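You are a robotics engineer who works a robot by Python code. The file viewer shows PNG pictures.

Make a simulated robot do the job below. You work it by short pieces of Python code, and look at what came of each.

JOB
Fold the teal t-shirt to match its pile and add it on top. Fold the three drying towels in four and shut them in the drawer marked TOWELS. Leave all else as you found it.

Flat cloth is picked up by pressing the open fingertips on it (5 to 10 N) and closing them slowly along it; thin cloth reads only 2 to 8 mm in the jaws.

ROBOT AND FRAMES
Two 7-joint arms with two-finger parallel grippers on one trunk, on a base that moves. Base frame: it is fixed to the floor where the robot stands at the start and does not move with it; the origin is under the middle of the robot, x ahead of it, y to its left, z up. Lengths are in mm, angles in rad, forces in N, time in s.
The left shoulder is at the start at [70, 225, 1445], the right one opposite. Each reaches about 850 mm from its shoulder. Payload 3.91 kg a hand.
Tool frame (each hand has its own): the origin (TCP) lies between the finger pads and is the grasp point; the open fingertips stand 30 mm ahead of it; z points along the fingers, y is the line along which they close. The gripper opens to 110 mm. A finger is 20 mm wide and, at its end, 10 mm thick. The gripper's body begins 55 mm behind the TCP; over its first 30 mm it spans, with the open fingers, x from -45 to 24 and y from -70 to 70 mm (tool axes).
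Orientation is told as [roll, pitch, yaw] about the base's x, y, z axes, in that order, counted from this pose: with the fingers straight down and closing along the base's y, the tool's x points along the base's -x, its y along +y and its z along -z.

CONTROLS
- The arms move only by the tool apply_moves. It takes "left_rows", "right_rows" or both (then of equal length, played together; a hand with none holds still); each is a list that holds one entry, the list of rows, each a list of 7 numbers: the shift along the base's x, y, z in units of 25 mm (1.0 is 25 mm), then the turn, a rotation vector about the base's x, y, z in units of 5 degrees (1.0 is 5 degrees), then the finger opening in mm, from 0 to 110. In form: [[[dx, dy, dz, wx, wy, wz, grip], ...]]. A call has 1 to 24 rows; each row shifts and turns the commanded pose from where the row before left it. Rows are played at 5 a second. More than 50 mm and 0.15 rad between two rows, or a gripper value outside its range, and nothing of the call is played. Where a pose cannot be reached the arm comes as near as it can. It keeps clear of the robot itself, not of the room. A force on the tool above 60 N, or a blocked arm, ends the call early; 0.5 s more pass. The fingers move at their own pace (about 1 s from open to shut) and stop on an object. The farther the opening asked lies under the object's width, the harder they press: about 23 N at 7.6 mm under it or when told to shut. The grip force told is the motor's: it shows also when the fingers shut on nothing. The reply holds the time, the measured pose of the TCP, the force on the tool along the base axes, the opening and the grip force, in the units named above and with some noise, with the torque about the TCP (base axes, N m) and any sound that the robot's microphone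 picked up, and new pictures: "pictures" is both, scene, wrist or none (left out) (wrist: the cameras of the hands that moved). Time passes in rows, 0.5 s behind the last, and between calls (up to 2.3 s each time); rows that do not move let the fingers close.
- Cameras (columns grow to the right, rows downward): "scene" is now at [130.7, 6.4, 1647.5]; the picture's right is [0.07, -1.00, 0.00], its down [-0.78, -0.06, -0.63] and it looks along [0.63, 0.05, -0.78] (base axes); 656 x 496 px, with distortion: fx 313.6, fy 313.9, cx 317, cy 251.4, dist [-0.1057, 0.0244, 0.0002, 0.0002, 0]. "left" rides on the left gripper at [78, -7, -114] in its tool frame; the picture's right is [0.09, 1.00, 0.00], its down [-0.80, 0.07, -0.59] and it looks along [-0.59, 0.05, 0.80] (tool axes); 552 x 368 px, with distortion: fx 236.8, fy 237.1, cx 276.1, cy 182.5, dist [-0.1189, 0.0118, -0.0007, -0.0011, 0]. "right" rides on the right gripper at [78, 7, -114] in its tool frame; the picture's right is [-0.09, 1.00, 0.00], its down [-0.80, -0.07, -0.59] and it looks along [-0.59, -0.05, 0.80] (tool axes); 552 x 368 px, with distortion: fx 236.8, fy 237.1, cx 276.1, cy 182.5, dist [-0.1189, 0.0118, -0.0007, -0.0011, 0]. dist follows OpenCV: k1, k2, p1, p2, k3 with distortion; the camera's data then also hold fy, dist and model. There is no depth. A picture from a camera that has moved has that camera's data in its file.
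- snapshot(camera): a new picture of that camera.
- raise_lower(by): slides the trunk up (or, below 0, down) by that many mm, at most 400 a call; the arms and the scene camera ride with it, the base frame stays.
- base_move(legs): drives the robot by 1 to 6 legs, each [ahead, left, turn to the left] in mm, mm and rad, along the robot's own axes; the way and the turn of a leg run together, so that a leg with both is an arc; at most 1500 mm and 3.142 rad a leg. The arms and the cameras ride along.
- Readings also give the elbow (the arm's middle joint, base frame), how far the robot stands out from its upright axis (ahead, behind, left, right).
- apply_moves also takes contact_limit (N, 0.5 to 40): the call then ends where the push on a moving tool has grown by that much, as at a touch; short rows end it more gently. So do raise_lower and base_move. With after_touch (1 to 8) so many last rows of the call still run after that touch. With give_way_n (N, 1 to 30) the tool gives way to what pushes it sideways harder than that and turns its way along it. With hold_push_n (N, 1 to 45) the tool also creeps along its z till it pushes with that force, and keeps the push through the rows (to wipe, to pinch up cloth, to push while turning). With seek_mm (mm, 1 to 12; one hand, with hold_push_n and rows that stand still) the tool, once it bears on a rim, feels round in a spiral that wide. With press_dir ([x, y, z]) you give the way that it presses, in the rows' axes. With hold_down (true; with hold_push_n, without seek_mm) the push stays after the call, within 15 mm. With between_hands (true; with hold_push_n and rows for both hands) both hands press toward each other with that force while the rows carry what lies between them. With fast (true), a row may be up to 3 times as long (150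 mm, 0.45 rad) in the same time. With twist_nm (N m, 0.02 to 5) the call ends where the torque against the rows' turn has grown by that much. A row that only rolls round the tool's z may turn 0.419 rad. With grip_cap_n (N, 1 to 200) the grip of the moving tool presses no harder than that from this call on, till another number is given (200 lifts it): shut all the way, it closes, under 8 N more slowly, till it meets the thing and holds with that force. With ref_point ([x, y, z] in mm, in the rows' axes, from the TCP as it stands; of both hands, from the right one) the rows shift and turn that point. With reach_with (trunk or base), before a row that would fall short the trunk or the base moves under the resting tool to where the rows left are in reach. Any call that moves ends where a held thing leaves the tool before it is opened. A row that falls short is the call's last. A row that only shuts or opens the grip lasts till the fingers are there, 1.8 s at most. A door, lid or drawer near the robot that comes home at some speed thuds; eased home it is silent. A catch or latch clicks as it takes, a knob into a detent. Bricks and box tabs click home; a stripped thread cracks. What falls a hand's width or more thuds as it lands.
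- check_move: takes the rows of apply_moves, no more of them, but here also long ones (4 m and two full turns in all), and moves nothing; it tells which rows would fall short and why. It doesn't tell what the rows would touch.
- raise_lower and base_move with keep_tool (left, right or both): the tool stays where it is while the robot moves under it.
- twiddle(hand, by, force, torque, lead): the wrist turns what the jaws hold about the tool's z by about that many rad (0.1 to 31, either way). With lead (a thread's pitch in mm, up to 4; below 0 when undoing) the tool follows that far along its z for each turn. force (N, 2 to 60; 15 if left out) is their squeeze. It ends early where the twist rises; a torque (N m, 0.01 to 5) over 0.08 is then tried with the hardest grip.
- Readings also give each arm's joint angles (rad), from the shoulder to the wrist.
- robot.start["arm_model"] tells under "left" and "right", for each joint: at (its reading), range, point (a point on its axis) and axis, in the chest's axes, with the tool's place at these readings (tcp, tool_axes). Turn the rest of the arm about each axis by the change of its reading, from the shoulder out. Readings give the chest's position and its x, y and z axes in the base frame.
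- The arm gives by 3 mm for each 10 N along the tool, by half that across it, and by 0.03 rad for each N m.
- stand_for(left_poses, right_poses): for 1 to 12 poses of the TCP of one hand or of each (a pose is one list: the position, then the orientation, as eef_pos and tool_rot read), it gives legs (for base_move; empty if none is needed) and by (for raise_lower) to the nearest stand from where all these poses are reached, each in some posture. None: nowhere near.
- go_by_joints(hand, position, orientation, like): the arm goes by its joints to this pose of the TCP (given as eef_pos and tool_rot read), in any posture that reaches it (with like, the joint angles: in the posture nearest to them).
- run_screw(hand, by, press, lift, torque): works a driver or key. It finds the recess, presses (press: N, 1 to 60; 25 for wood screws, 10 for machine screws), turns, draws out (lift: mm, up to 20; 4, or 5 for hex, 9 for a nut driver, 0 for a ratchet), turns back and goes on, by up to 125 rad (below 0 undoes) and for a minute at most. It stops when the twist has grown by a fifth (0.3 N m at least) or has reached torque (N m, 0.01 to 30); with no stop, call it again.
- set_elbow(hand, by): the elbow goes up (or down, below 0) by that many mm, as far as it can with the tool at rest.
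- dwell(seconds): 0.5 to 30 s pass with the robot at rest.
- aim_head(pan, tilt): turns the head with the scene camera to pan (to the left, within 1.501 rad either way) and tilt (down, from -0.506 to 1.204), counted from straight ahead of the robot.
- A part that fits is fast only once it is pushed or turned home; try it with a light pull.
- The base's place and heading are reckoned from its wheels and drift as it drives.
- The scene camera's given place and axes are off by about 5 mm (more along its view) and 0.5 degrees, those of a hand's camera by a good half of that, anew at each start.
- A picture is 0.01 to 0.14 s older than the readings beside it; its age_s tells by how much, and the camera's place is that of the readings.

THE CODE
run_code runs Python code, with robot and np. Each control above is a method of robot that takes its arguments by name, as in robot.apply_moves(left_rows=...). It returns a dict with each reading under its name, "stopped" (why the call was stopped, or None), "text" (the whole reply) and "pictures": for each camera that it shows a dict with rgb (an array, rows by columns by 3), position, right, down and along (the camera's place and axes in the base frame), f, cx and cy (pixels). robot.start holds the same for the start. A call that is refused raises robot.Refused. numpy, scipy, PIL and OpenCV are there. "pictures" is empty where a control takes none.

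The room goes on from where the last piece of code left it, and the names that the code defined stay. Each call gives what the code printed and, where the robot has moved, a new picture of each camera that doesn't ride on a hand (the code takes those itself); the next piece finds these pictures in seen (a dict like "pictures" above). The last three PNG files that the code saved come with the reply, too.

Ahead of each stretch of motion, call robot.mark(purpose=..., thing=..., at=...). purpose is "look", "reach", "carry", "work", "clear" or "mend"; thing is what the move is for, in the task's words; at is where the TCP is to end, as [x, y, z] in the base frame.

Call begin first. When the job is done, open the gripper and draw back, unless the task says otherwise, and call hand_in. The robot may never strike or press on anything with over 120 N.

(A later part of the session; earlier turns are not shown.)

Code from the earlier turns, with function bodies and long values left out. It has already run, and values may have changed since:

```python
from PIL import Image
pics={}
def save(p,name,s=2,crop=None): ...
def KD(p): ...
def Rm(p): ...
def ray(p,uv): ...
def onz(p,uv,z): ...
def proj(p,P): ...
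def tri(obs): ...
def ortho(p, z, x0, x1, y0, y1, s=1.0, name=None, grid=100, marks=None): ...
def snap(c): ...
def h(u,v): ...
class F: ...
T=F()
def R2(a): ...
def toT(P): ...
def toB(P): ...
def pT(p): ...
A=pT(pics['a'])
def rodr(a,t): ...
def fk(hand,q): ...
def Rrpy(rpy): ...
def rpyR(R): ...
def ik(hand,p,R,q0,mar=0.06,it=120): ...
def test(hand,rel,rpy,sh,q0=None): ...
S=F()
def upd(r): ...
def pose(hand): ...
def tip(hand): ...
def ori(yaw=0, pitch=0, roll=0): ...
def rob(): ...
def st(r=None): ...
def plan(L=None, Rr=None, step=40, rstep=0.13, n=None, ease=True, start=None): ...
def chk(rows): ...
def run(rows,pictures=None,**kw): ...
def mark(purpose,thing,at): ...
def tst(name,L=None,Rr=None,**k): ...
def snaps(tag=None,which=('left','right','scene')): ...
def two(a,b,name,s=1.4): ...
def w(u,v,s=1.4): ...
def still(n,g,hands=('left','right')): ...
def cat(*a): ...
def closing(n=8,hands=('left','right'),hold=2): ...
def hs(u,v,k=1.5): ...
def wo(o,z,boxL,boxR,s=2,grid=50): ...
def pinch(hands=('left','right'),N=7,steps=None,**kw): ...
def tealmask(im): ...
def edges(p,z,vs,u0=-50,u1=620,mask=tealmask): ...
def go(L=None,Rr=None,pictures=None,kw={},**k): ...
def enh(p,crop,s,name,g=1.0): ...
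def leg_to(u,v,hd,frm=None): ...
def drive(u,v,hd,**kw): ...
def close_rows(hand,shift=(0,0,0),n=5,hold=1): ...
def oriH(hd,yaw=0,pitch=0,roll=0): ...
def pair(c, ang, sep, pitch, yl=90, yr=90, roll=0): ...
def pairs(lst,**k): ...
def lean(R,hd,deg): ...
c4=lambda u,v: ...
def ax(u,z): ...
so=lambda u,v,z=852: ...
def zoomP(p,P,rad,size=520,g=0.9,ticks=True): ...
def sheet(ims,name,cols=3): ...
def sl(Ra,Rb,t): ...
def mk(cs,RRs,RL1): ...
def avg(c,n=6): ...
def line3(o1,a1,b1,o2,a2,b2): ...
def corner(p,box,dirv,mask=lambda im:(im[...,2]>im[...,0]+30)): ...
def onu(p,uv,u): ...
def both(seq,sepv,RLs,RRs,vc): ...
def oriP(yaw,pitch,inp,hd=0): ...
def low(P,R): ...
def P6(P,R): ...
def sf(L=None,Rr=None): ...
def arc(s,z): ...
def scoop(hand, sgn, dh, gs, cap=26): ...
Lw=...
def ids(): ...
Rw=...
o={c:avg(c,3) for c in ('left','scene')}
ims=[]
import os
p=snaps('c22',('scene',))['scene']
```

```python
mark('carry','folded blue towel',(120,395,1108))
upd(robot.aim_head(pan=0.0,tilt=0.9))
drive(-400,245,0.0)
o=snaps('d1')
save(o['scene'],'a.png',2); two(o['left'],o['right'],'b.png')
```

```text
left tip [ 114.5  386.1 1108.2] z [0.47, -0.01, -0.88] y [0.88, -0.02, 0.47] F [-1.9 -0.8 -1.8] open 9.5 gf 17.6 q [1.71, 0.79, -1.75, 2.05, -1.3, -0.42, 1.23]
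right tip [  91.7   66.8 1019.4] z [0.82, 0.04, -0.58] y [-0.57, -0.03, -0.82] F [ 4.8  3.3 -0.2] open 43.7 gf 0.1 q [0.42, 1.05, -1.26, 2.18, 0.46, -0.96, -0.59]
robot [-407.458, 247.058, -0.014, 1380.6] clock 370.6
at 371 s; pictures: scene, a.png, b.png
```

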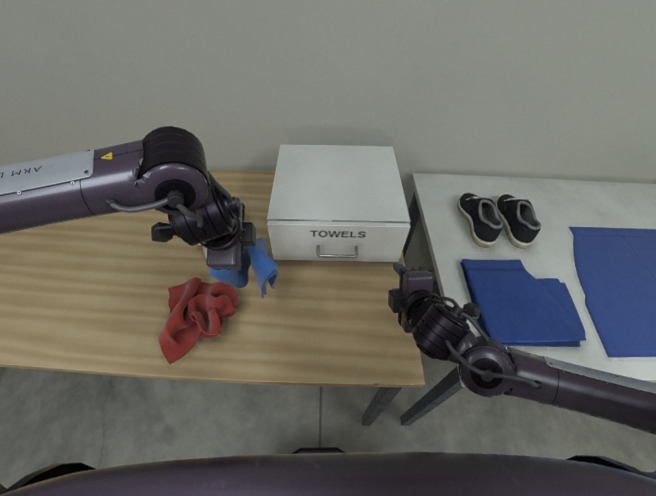

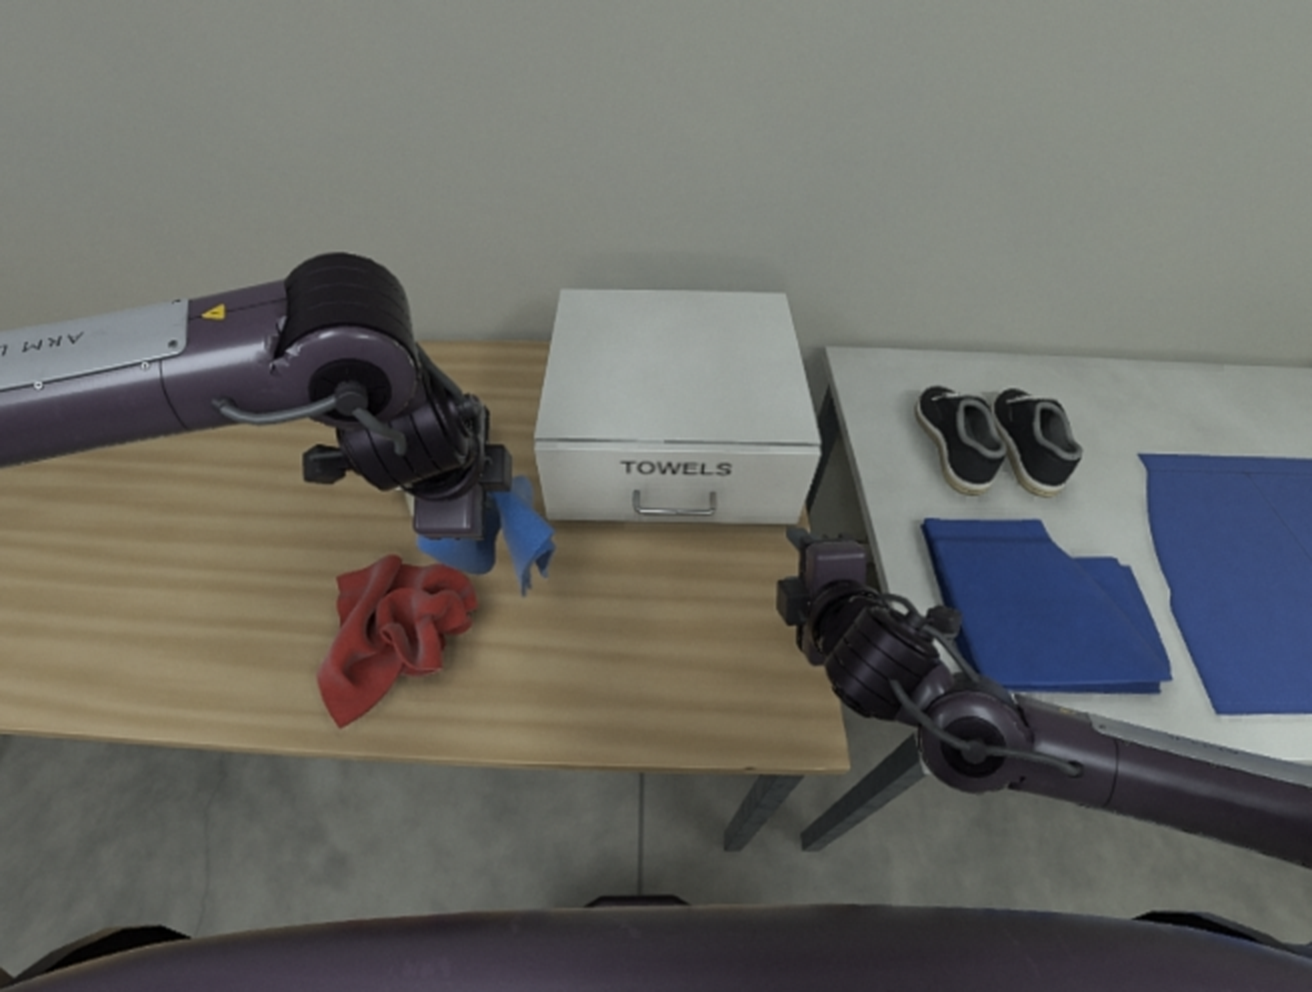

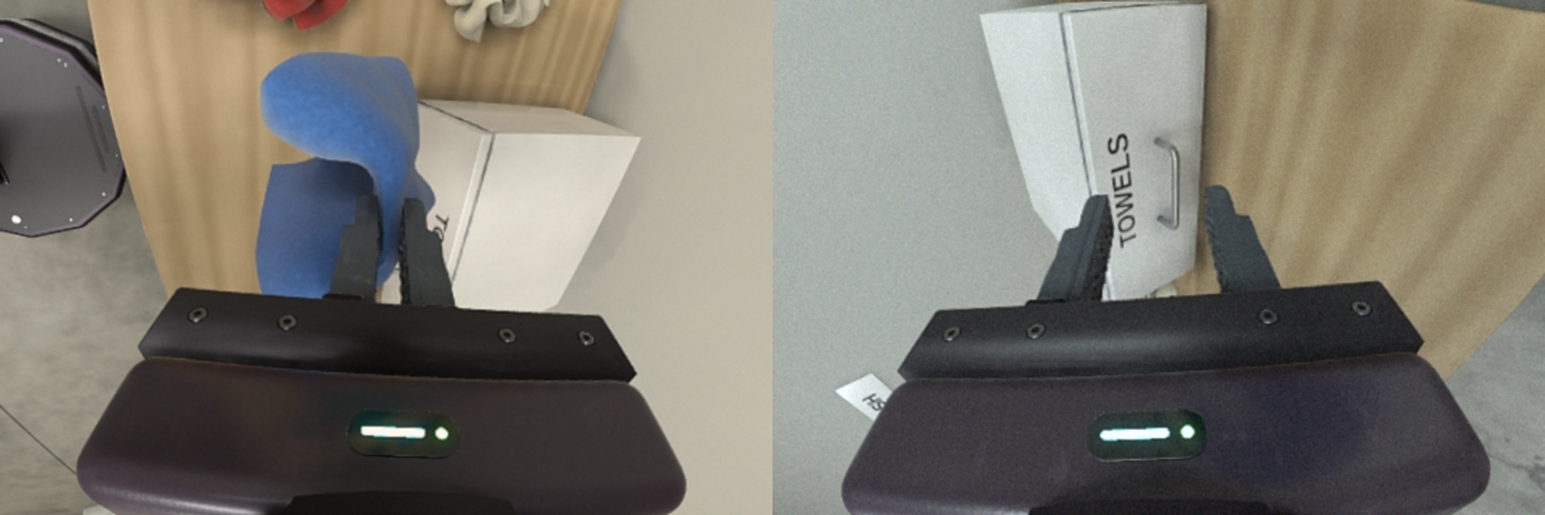

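```python
o={c:avg(c,4) for c in ('left','right','scene')}; pics['d1']=o
enh(o['scene'],(255,205,425,275),8,'a.png',1.6); enh(o['right'],(190,0,330,220),5,'b.png',1.4)
ortho(o['scene'],800,-50,850,-150,750,1,'c.png',100)
```

```text
at 372 s; pictures: a.png, b.png, c.png
```

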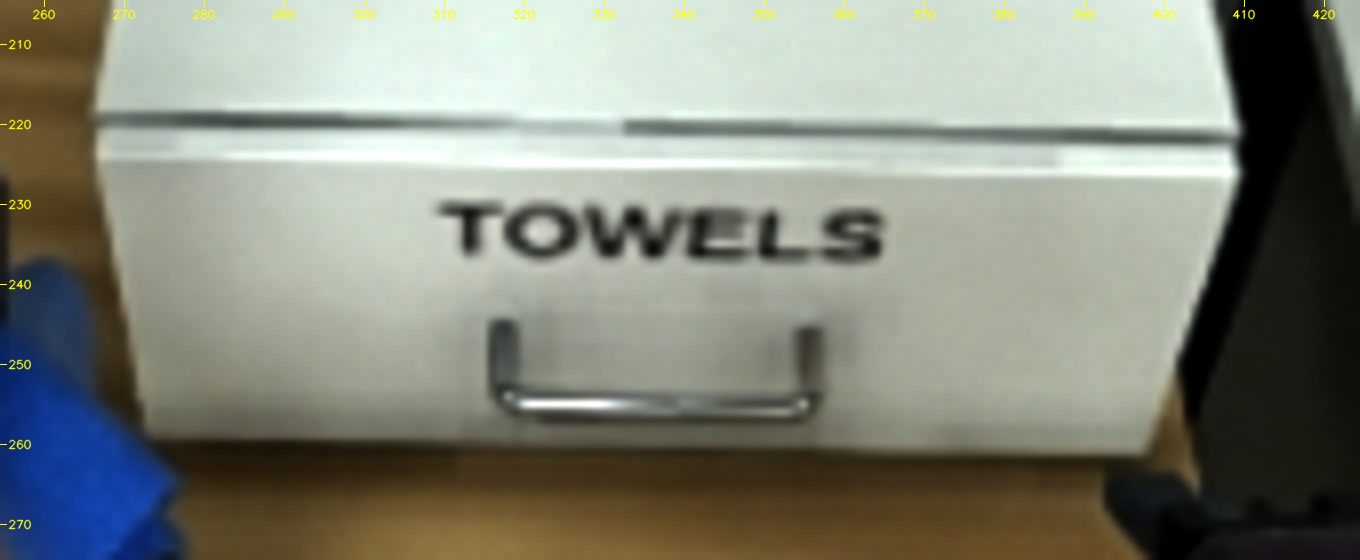

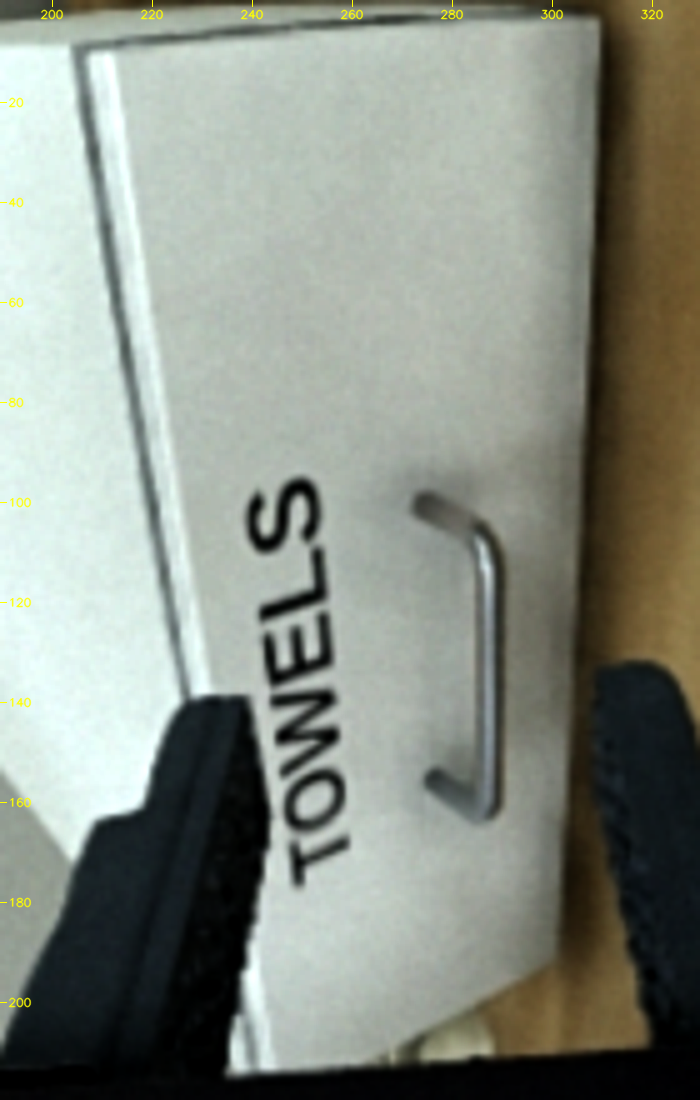

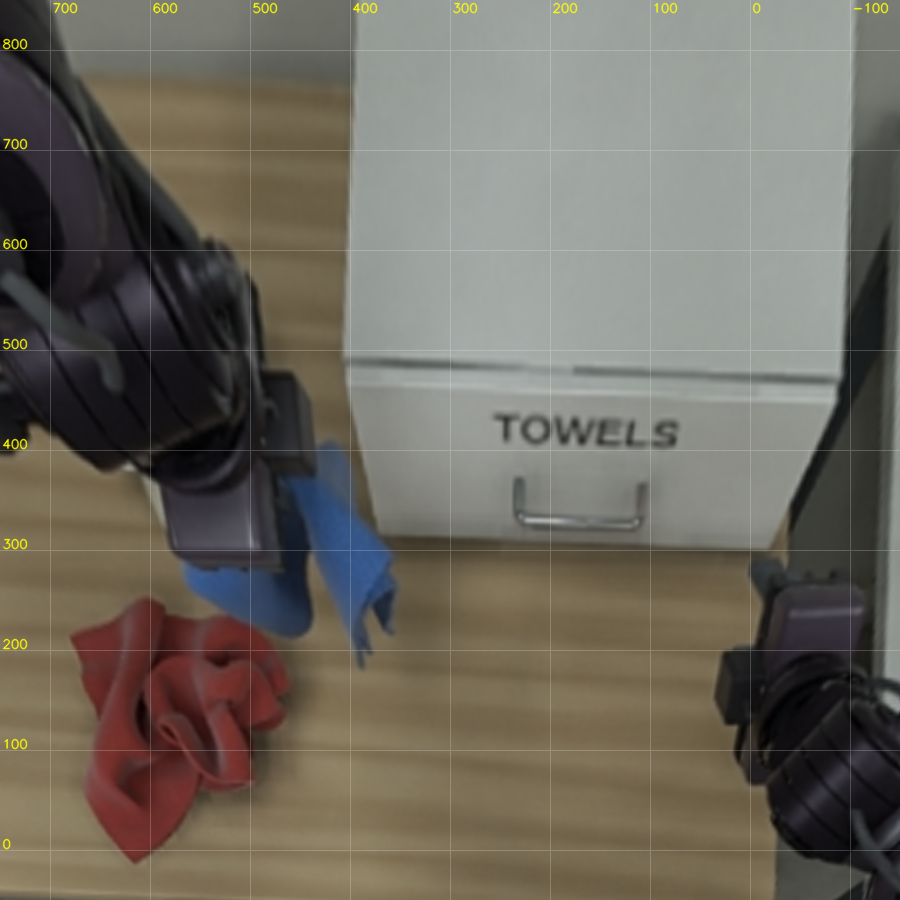

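```python
def edgefit(p,cols,r0,r1):
    im=p['rgb'].astype(float); pts=[]
    for x in cols:
        c=(im[r0:r1,x-1:x+2,0]-im[r0:r1,x-1:x+2,2]).mean(1); g=np.diff(c); k=np.argmin(g)
        if g[k]<-8 and 0<k<len(g)-1:
            ww=-np.minimum(g[k-1:k+2],0); pts.append((x,r0+k+.5+(ww@[-1,0,1])/ww.sum()))
    P=onz(p,np.array(pts),790); a=np.polyfit(P[:,1],P[:,0],1); res=P[:,0]-np.polyval(a,P[:,1]); m=np.abs(res)<3
    a=np.polyfit(P[m,1],P[m,0],1); return a,m.sum(),len(m)
print('now',edgefit(o['scene'],range(10,350,8),355,400))
print('c18',edgefit(pics['c18']['scene'],range(160,520,8),375,405), 'c4',edgefit(pics['c4']['scene'],range(180,500,8),355,390))
obs={'bar L':((318,254.5),(287,162)),'bar R':((355,255.5),(287,108)),'root L':((317.2,245),(276,155.5)),'root R':((355.5,246),(274,100.5)),'top R':((409,226),(212.5,10.5)),'bot R':((397.5,261.5),(309.5,3)),'bot L':((272.5,259.3),(301,191))}
X={}
for k,(a,b_) in obs.items(): X[k],e=tri([(o['scene'],a),(o['right'],b_)]); print(k,X[k],e)
print(tri([(o['scene'],(266.5,224)),(o['left'],w(484,133))]),tri([(o['scene'],(280.5,144.5)),(o['left'],w(640,137))]))
```

```text
now (array([  0. , -73.2]), np.int64(42), 42)
c18 (array([  0. , -60.1]), np.int64(42), 42) c4 (array([  0. , -54.5]), np.int64(39), 39)
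bar L [272.  231.2 878.5] [array([ 0.1, -0.1]), array([0.1, 0. ])]
bar R [267.8 126.2 877.1] [array([ 0.1, -0.1]), array([0.2, 0.1])]
root L [306.1 232.9 879.6] [array([ 0.1, -0.1]), array([0.1, 0.1])]
root R [301.  121.8 878.9] [array([ 0.1, -0.1]), array([0.2, 0.1])]
top R [301.8 -16.9 960.8] [array([0., 0.]), array([-0.1, -0.1])]
bot R [299.6 -17.1 801.8] [array([ 0.1, -0.1]), array([0.2, 0.1])]
bot L [313.9 370.9 806.2] [array([ 0.2, -0.7]), array([0.8, 0.4])]
(array([314.6, 370.6, 963.1]), [array([-0. , -0.4]), array([-0.7, -0.1])]) (array([682.3, 353.9, 971.8]), [array([-0.1, -0.2]), array([-0.2,  0.1])])
at 372 s; pictures: none, as the robot has not moved
```

```python
a,_,_=edgefit(o['scene'],range(10,350,8),355,400); print(a.tolist(), edgefit(pics['c18']['scene'],range(160,520,8),375,405)[0].tolist())
XB={k:toB(v) for k,v in X.items()}; TL=toB([314.6,370.6,963])
dth=-np.arctan(0.5*(a[0]+0.034)); E0=toB([np.polyval(a,300),300,0])
T_old=(T.th,T.o.copy()); T.th=T.th+dth
T.o=np.array([E0[0],E0[1],0]); dv=toT(TL)[1]-398; T.o=toB([0,dv,0])
X={k:toT(v) for k,v in XB.items()}; print(X,toT(TL)); st()
H=(X['bar L']+X['bar R'])/2; print(H)
```

```text
[0.03964695792684569, -73.21200635645235] [0.030690947210542843, -60.06346497127559]
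{'bar L': array([335.6, 257.2, 878.5]), 'bar R': array([335.3, 152. , 877.1]), 'root L': array([369.6, 260. , 879.6]), 'root R': array([368.6, 148.9, 878.9]), 'top R': array([374.5,  10.3, 960.8]), 'bot R': array([372.3,  10. , 801.8]), 'bot L': array([372.3, 398.3, 806.2])} [373.1 398.  963. ]
left tip [ 172.5  406.1 1108.2] z [0.47, 0.01, -0.88] y [0.88, 0.02, 0.47] F [-1.8 -0.8 -1.8] open 9.5 gf 17.6 q [1.71, 0.79, -1.75, 2.05, -1.3, -0.42, 1.23]
right tip [ 161.5   86.2 1019.4] z [0.82, 0.07, -0.58] y [-0.57, -0.05, -0.82] F [ 4.7  3.5 -0.2] open 43.7 gf 0.1 q [0.42, 1.05, -1.26, 2.18, 0.46, -0.96, -0.59]
robot [-343.958, 247.971, 0.023, 1380.6] clock 370.6
[335.4 204.6 877.8]
at 372 s; pictures: none, as the robot has not moved
```

```python
Rh=oriP(90,65,0,0); zh=Rh[:,2]; Gh=H+16*zh
Rw=[(Gh-130*zh+np.array([0,-45,25]),oriP(90,60,0,0),38),(Gh-50*zh,Rh,34),(Gh,Rh,34)]
Lw=[((178,425,1125),oriP(300,20,-3),0),((190,438,1138),oriP(335,14,-6),0),((200,445,1145),oriP(360,10,-8),0)]
tst('appr',Lw,Rw,step=35)
tst('pull',Lw+[Lw[-1]],Rw+[(Gh-np.array([290,0,0]),Rh,34)],step=35)
Lw2=[((240,300,1120),oriP(360,5,-15),0),((240,110,1100),oriP(360,3,-22),0),((240,110,950),oriP(360,3,-22),0),((240,270,825),oriP(360,3,-25),0)]
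Rw2=[((20,100,900),Rh,34),((60,-120,1000),Rh,34),((60,-120,1000),Rh,34),((60,-120,1000),Rh,34)]
tst('lay',Lw+[Lw[-1]]+Lw2,Rw+[(Gh-np.array([290,0,0]),Rh,34)]+Rw2,step=45);
```

```text
appr 14 every row is in reach
pull 28 every row is in reach
lay 47 every row is in reach
at 372 s; pictures: scene
```

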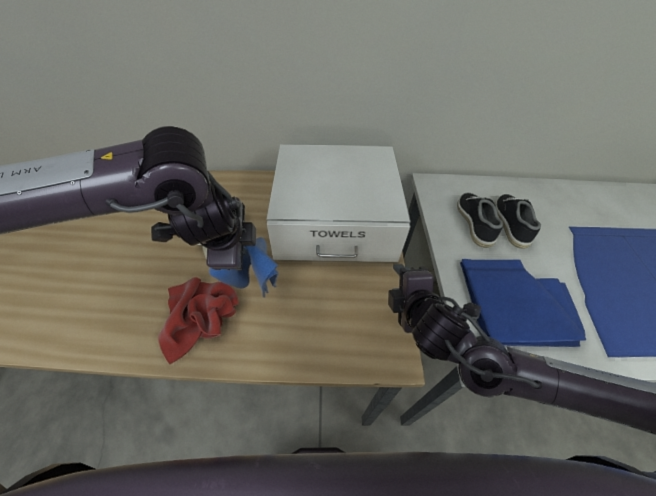

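```python
mark('reach','handle of the drawer marked TOWELS',Gh)
go(Lw,Rw,step=35)
o=snaps('d2'); st()
two(o['left'],o['right'],'a.png')
print(proj(o['right'],X['bar L']),proj(o['right'],X['bar R']))
```

```text
left tip [ 199.8  446.1 1145.1] z [0.17, -0.14, -0.98] y [0.03, 0.99, -0.13] F [-0.   2.  -0.5] open 9.5 gf 17.2 q [1.94, 0.79, -1.9, 1.72, -1.25, 0.19, 2.48]
right tip [349.5 206.6 870.9] z [0.9, 0.0, -0.43] y [-0.43, -0.0, -0.9] F [3.3 5.1 0.3] open 34.2 gf 0.0 q [0.63, 0.13, -1.36, 0.82, 0.55, -0.53, -0.52]
robot [-343.899, 248.367, 0.023, 1380.4] clock 376.4
  > left joints allow a turn about the tool's z of: [5.585, -0.524]
  > right joints allow a turn about the tool's z of: [2.094, -4.014]
[279.5 219.8] [266.1  71.2]
at 377 s; pictures: scene, a.png
```

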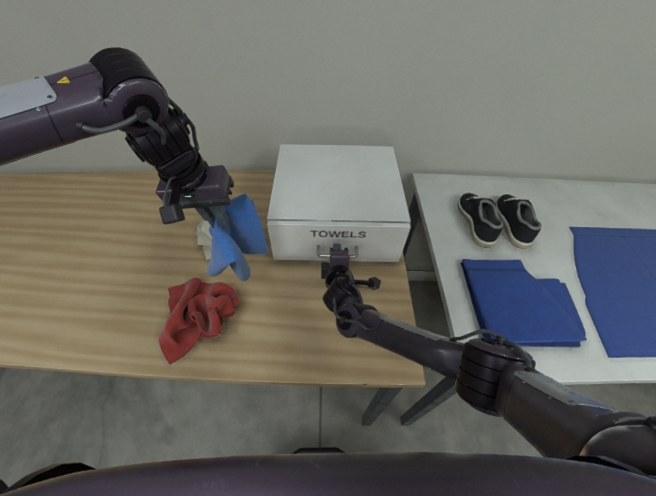

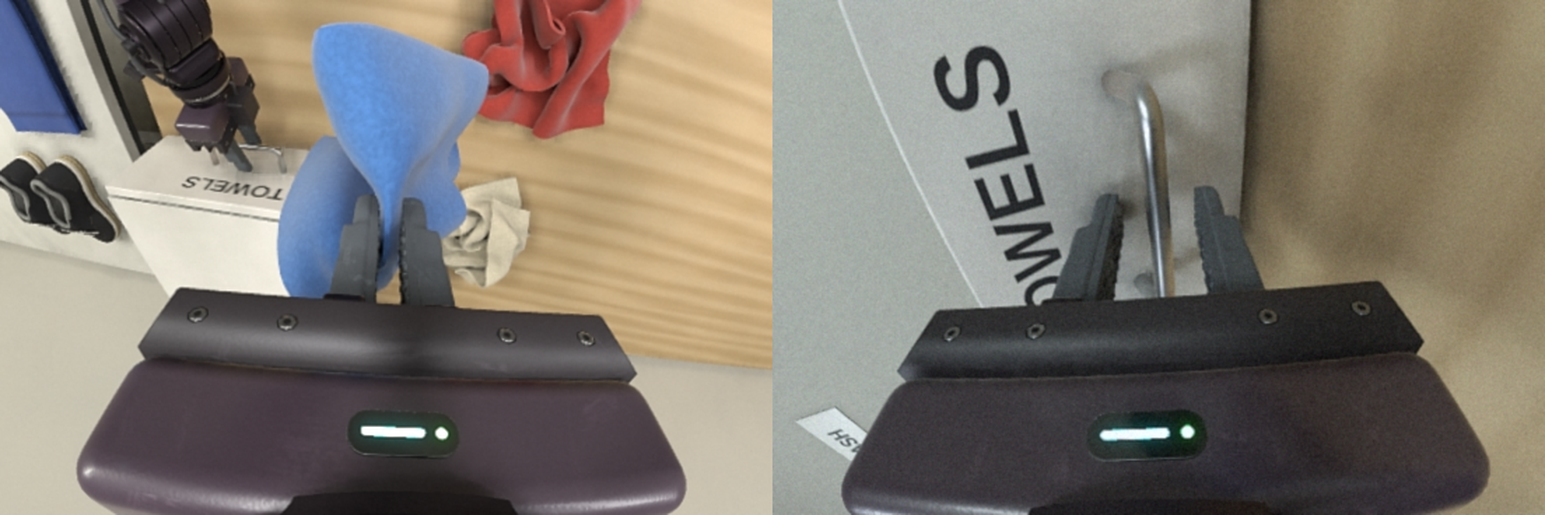

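```python
mark('work','open the drawer marked TOWELS',Gh-np.array([280,0,0]))
r=run({'right_rows':[[0,0,0,0,0,0,0.]]}); print(r['right_opening'],r['right_grip_force'])
def lin(hand,d,steps,g=None):
    d=np.array(d,float); d=d/np.linalg.norm(d)@R2(T.th).T/25
    return {hand+'_rows':[list(d*s)+[0,0,0,float(S.g[hand] if g is None else g)] for s in steps]}
r=run(lin('right',(-1,0,0),[6,14,22,26,26,26,26,22,14,8]),give_way_n=10); st()
if not r['stopped'] and tip('right')[0]<Gh[0]-170:
    r=run(lin('right',(-1,0,0),[5]*20),contact_limit=10); st()
o=snaps('d3'); save(o['scene'],'a.png',2); two(o['left'],o['right'],'b.png')
```

```text
9.9 23.4
left tip [ 200.3  447.1 1144.7] z [0.17, -0.14, -0.98] y [0.03, 0.99, -0.13] F [-0.7  1.9  0. ] open 9.5 gf 17.6 q [1.94, 0.79, -1.9, 1.72, -1.25, 0.19, 2.48]
right tip [160.9 209.3 870. ] z [0.9, 0.0, -0.43] y [-0.43, -0.0, -0.9] F [ 8.7 13.5 -2. ] open 9.9 gf 23.2 q [0.36, 0.35, -1.58, 1.38, 1.11, -0.67, -0.86]
robot [-343.983, 248.48, 0.023, 1380.4] clock 381.1
  > right joints allow a turn about the tool's z of: [4.363, -3.316]
left tip [ 199.9  447.  1144.1] z [0.17, -0.14, -0.98] y [0.03, 0.99, -0.13] F [-0.1  1.3  0.7] open 9.5 gf 17.1 q [1.94, 0.79, -1.9, 1.72, -1.25, 0.19, 2.48]
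right tip [ 61.9 210.7 869.9] z [0.9, 0.01, -0.43] y [-0.43, -0.0, -0.9] F [ 8.6 14.9 -3.6] open 9.9 gf 23.0 q [0.04, 0.35, -1.45, 1.53, 1.26, -0.44, -1.13]
robot [-343.899, 248.367, 0.023, 1380.2] clock 385.5
  > right joints allow a turn about the tool's z of: [4.712, -1.92]
at 386 s; pictures: scene, a.png, b.png
```

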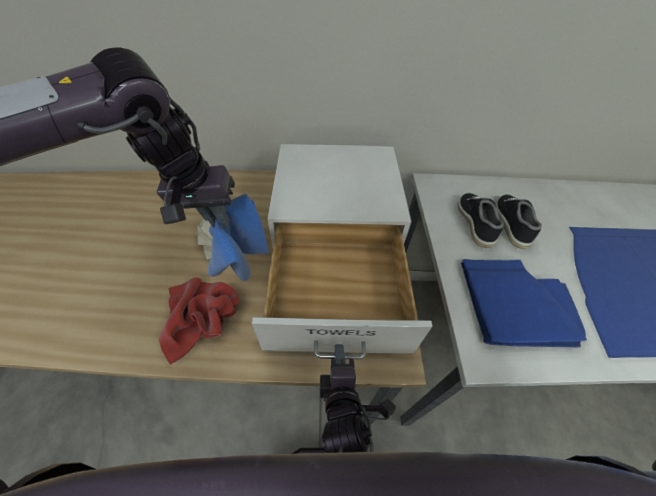

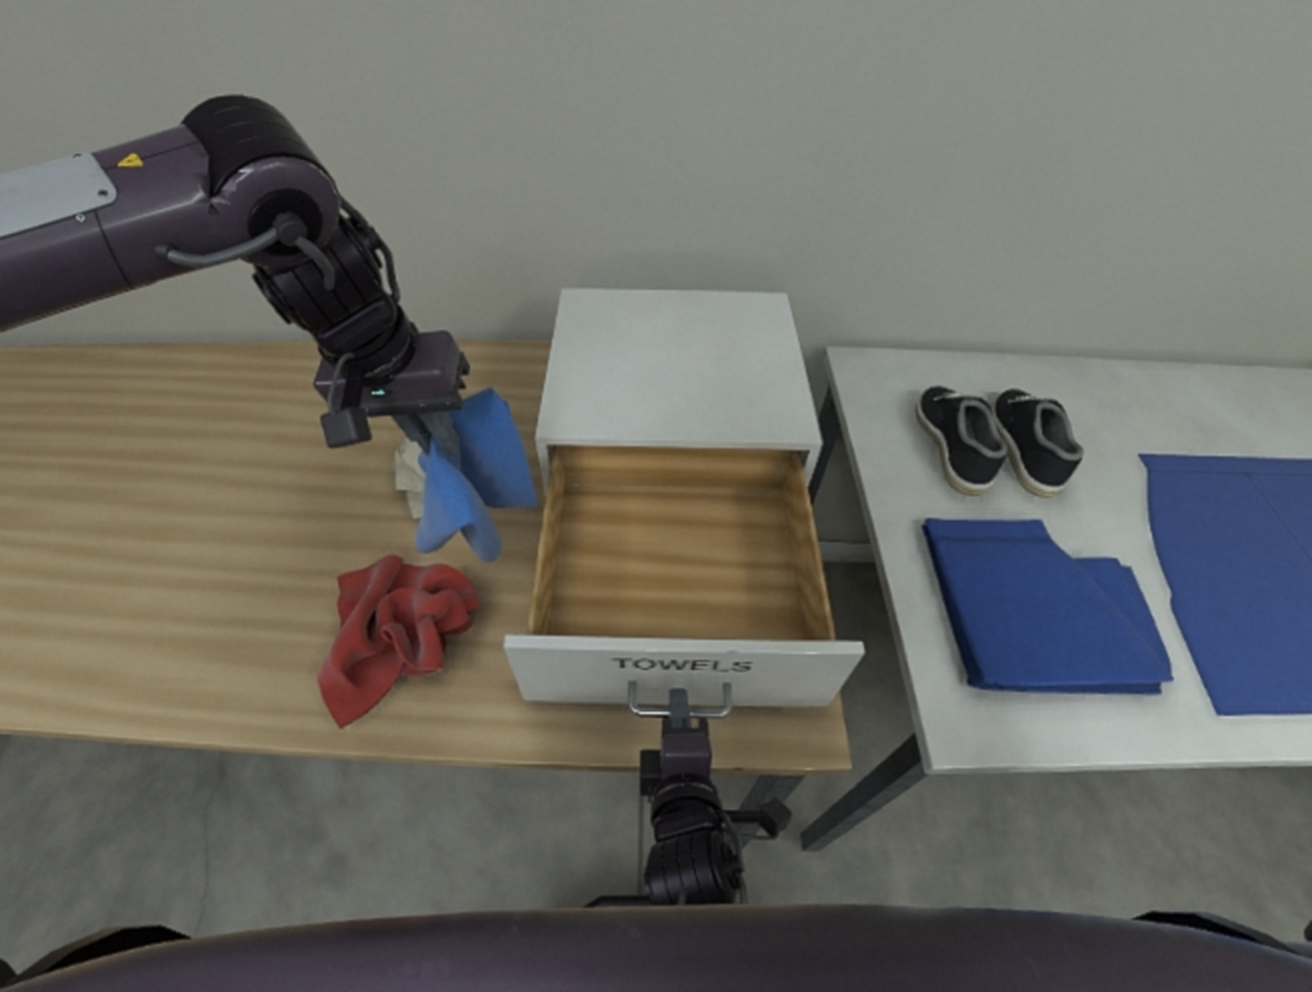

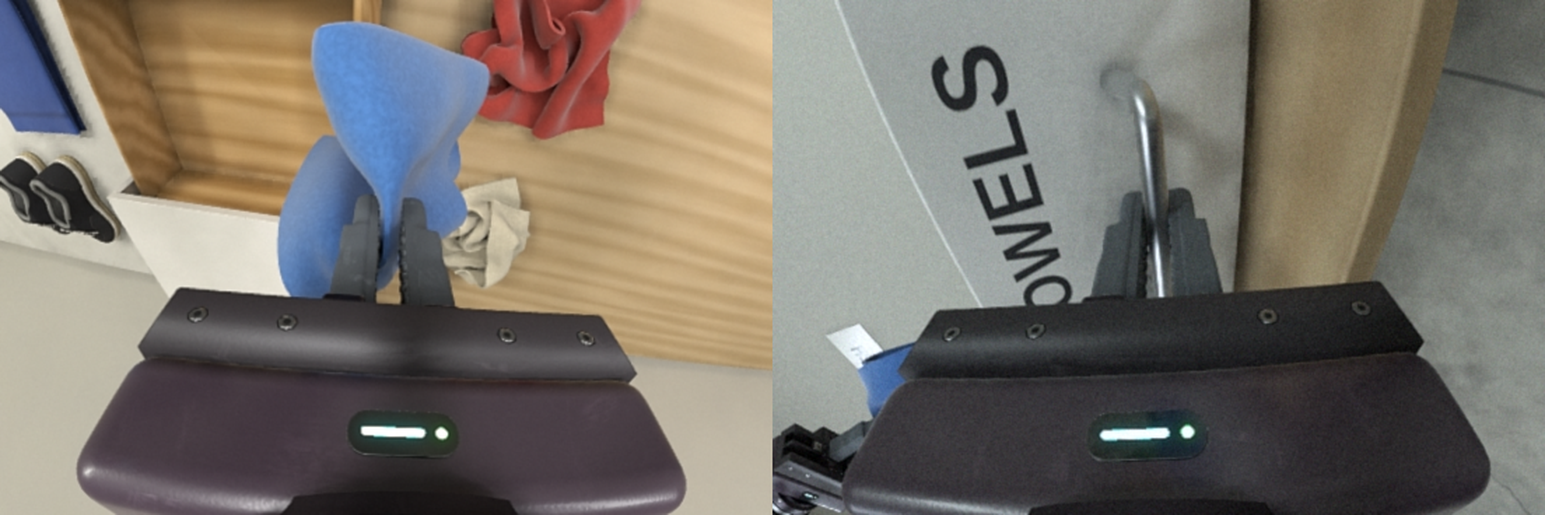

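```python
o={c:avg(c,4) for c in ('left','scene')}; pics['d3']=o
enh(o['scene'],(240,210,440,335),7,'a.png',1.0); enh(o['left'],(30,0,290,170),5,'b.png',1.0)
print('floor back right',tri([(o['scene'],(390,244.5)),(o['left'],w(182,170))]))
for z in (830,):
    print(onz(o['scene'],np.array([(283,243.5),(390,244.5),(272,317),(402,319)]),z))
print(onz(o['scene'],np.array([(275.5,225),(263.5,316),(401,227),(416,319),(252.5,317.5),(431.5,321)]),940))
```

```text
floor back right (array([426.2,  33. , 821. ]), [array([ 0.1, -0.4]), array([ 0.1, -0.5])])
[[413.4 370.1 830. ]
 [416.9  36.  830. ]
 [162.2 377.6 830. ]
 [162.7  34.7 830. ]]
[[389.2 379.9 940. ]
 [110.1 378.9 940. ]
 [390.   28.5 940. ]
 [108.8  34.6 940. ]
 [105.6 403.4 940. ]
 [104.   -0.2 940. ]]
at 386 s; pictures: a.png, b.png
```

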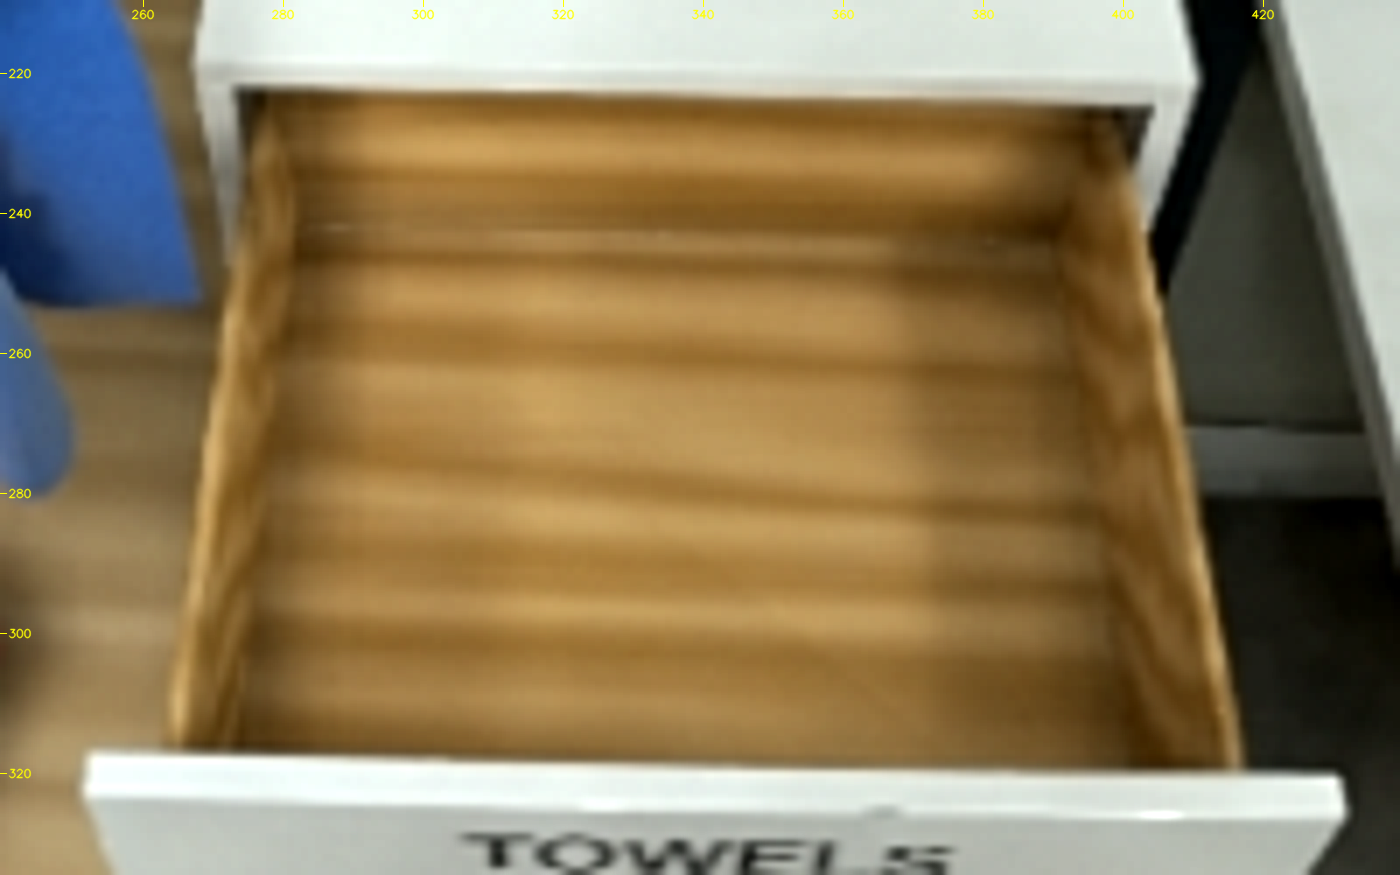

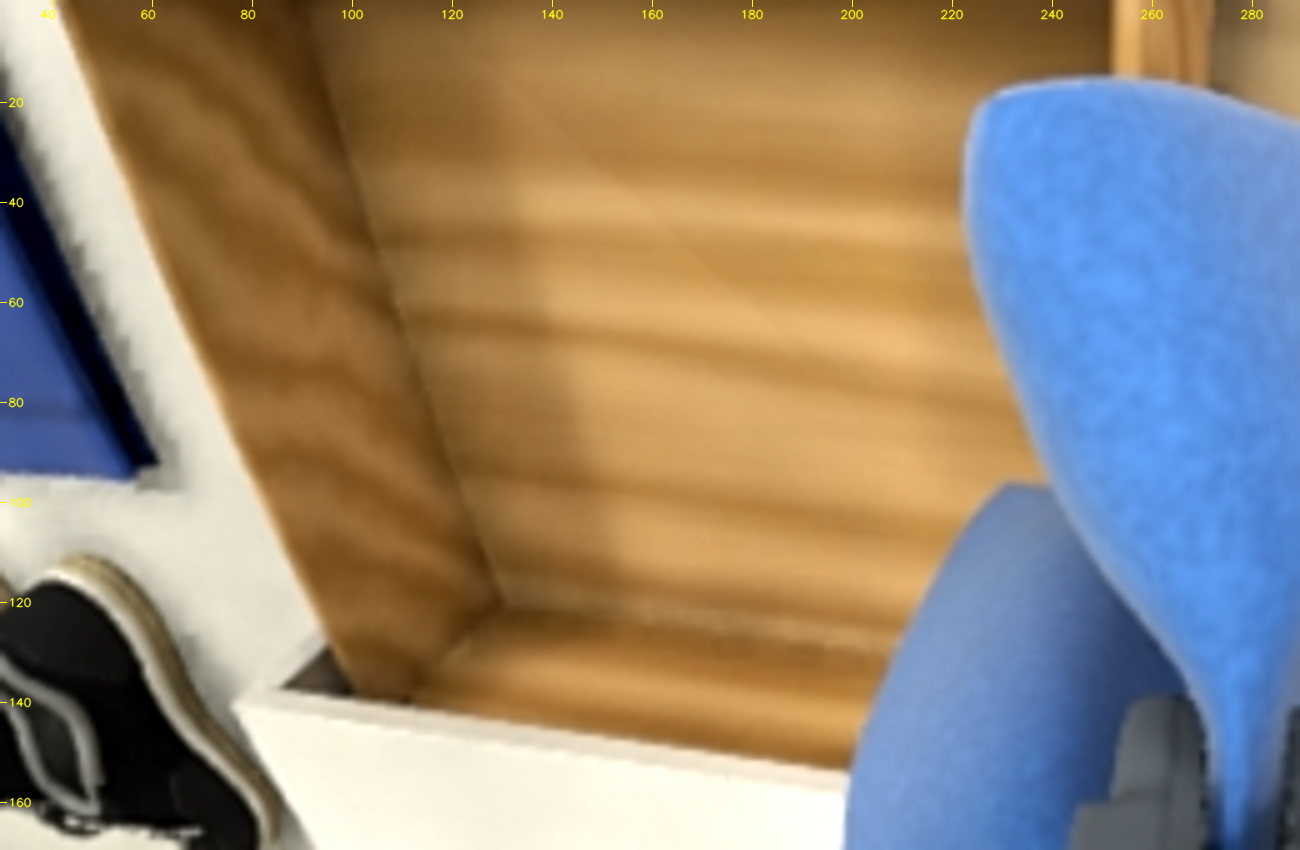

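```python
Lw=[((232,300,1135),oriP(360,6,-10),0),((250,160,1085),oriP(360,3,-10),0),((255,132,1000),oriP(360,2,-10),0),((255,150,950),oriP(360,2,-12),0),((255,205,895),oriP(360,2,-16),0),((255,250,856),oriP(360,2,-18),0)]
mark('carry','folded blue towel',(255,255,842))
go(Lw,step=28)
o=snaps('d4'); st(); save(o['left'],'a.png',2); enh(o['scene'],(240,190,440,335),6,'b.png',1.0)
```

```text
Traceback (most recent call last):
  File "code154", line 3, in <module>
    go(Lw,step=28)
    ~~^^^^^^^^^^^^
  File "code36", line 4, in go
    if 'every row is in reach' not in t: raise RuntimeError('not run: '+t)
                                         ^^^^^^^^^^^^^^^^^^^^^^^^^^^^^^^^^
RuntimeError: not run: left hand would fall short: row 14 (row 14: the arm would meet the robot's body; short by 21.0 mm and 0.0 rad; another posture of the arm reaches the last pose; with reach_with the robot looks for a place from which the rows are in reach)
at 386 s; pictures: scene
```

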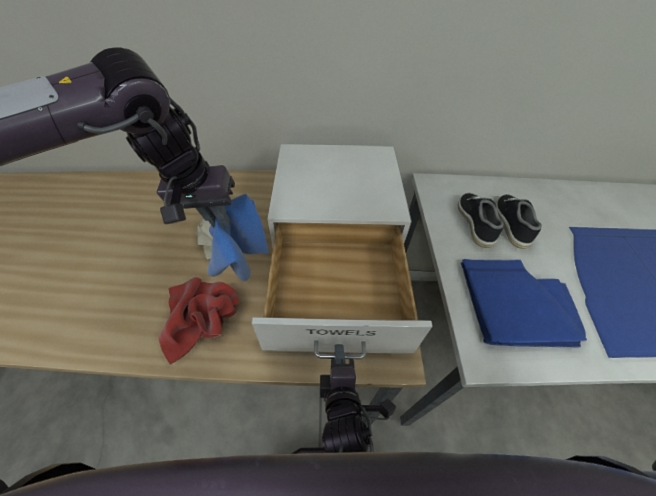

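```python
for ln,pt in [(-18,5),(-22,5),(-18,8)]:
    Lw=[((232,300,1135),oriP(360,8,-14),0),((250,165,1085),oriP(360,pt,ln),0),((255,138,1000),oriP(360,pt,ln),0),((255,155,950),oriP(360,pt,ln),0),((255,205,895),oriP(360,pt,-18),0),((255,250,856),oriP(360,4,-18),0)]
    tst(f'{ln} {pt}',Lw+[((255,256,836),oriP(360,4,-18),0)],step=30)
```

```text
-18 5 21 every row is in reach
-22 5 21 every row is in reach
-18 8 21 every row is in reach
at 386 s; pictures: scene
```

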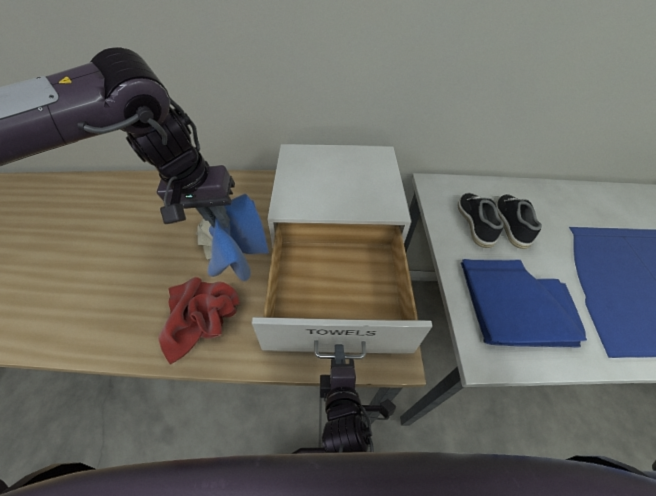

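```python
ln,pt=-18,5
Lw=[((232,300,1135),oriP(360,8,-14),0),((250,165,1085),oriP(360,pt,ln),0),((255,138,1000),oriP(360,pt,ln),0),((255,155,950),oriP(360,pt,ln),0),((255,205,895),oriP(360,pt,-18),0),((255,250,856),oriP(360,4,-18),0)]
go(Lw,step=30)
o=snaps('d4'); st(); save(o['left'],'a.png',2); enh(o['scene'],(240,190,440,335),6,'b.png',1.0)
```

```text
left tip [255.1 248.8 856.9] z [0.07, -0.31, -0.95] y [0.02, 0.95, -0.31] F [ 1.2 -0.3  0.6] open 9.5 gf 17.0 q [1.27, -0.0, -2.08, 0.68, -0.72, 0.34, 2.43]
right tip [ 61.5 210.6 870. ] z [0.9, 0.01, -0.43] y [-0.43, -0.0, -0.9] F [ 7.3 15.2 -3.1] open 9.9 gf 23.0 q [0.04, 0.35, -1.45, 1.53, 1.26, -0.44, -1.13]
robot [-343.899, 248.367, 0.023, 1380.8] clock 390.4
  > left joints allow a turn about the tool's z of: [5.76, -2.443]
at 390 s; pictures: scene, a.png, b.png
```

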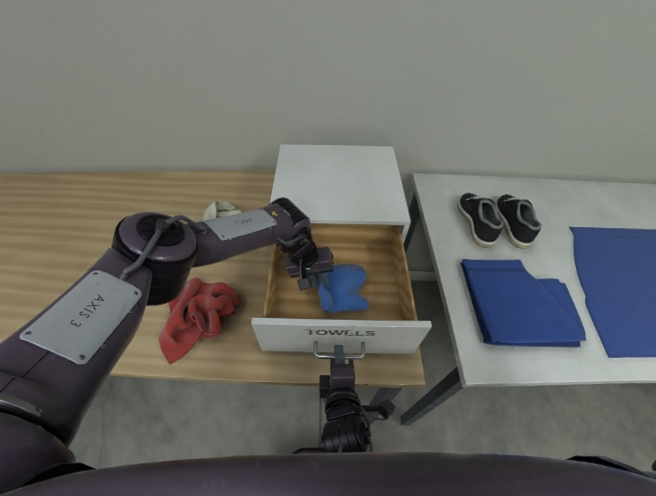

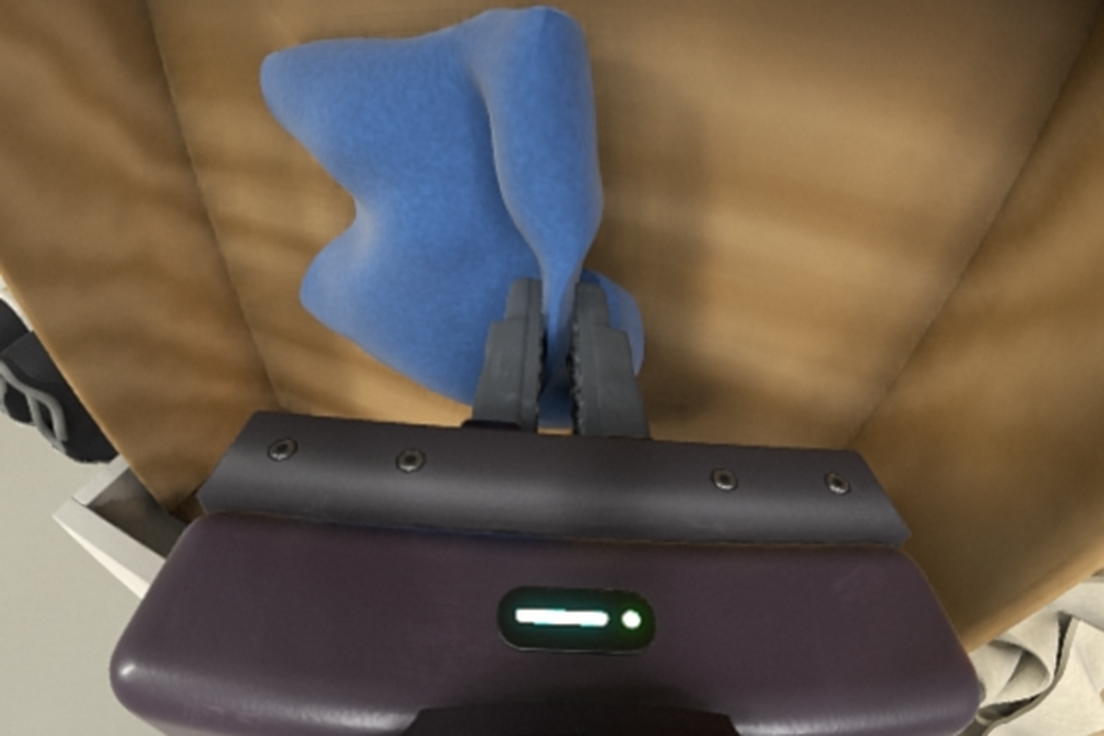

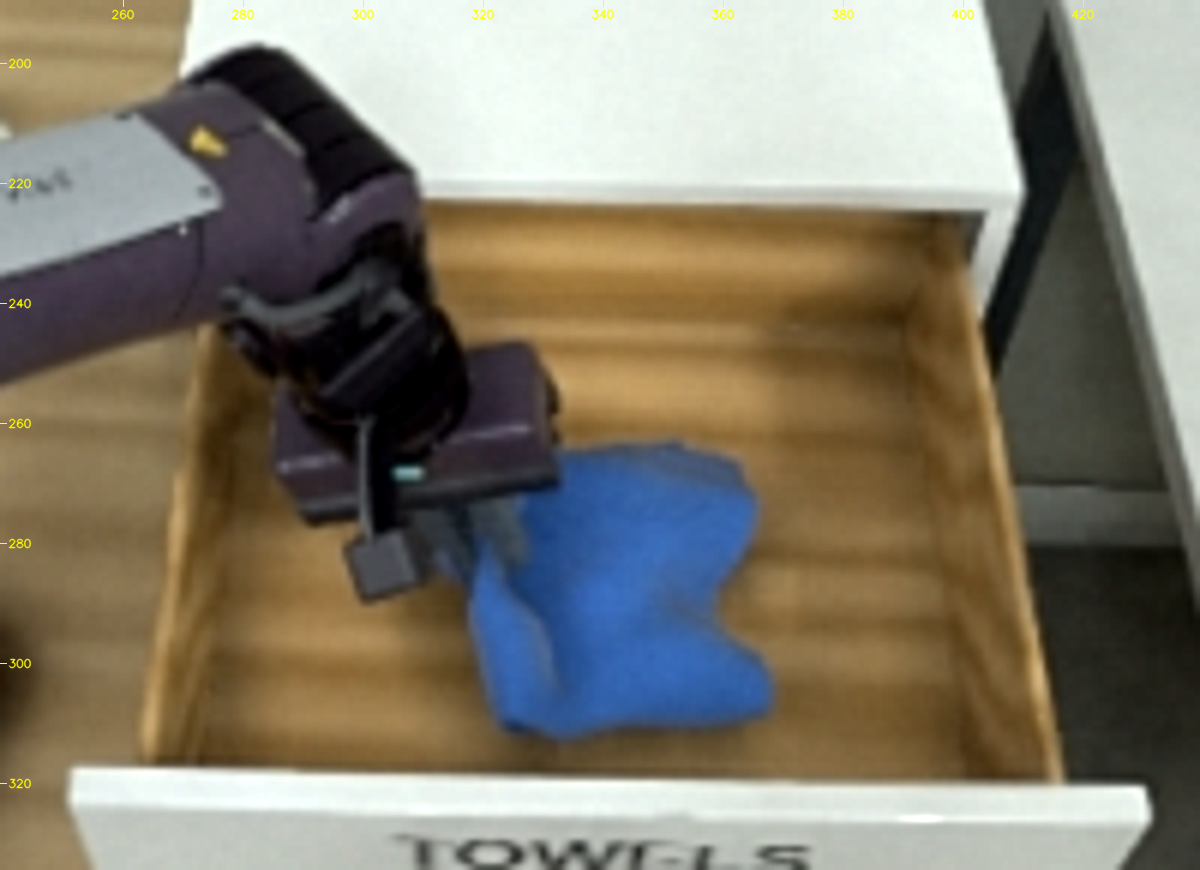

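```python
o={c:avg(c,5) for c in ('left','scene')}; pics['d4']=o
ortho(o['left'],835,140,400,60,320,3,'a.png',50); ortho(o['scene'],835,140,400,60,320,3,'b.png',50)
enh(o['left'],(110,0,340,220),5,'c.png',0.7)
```

```text
at 390 s; pictures: a.png, b.png, c.png
```

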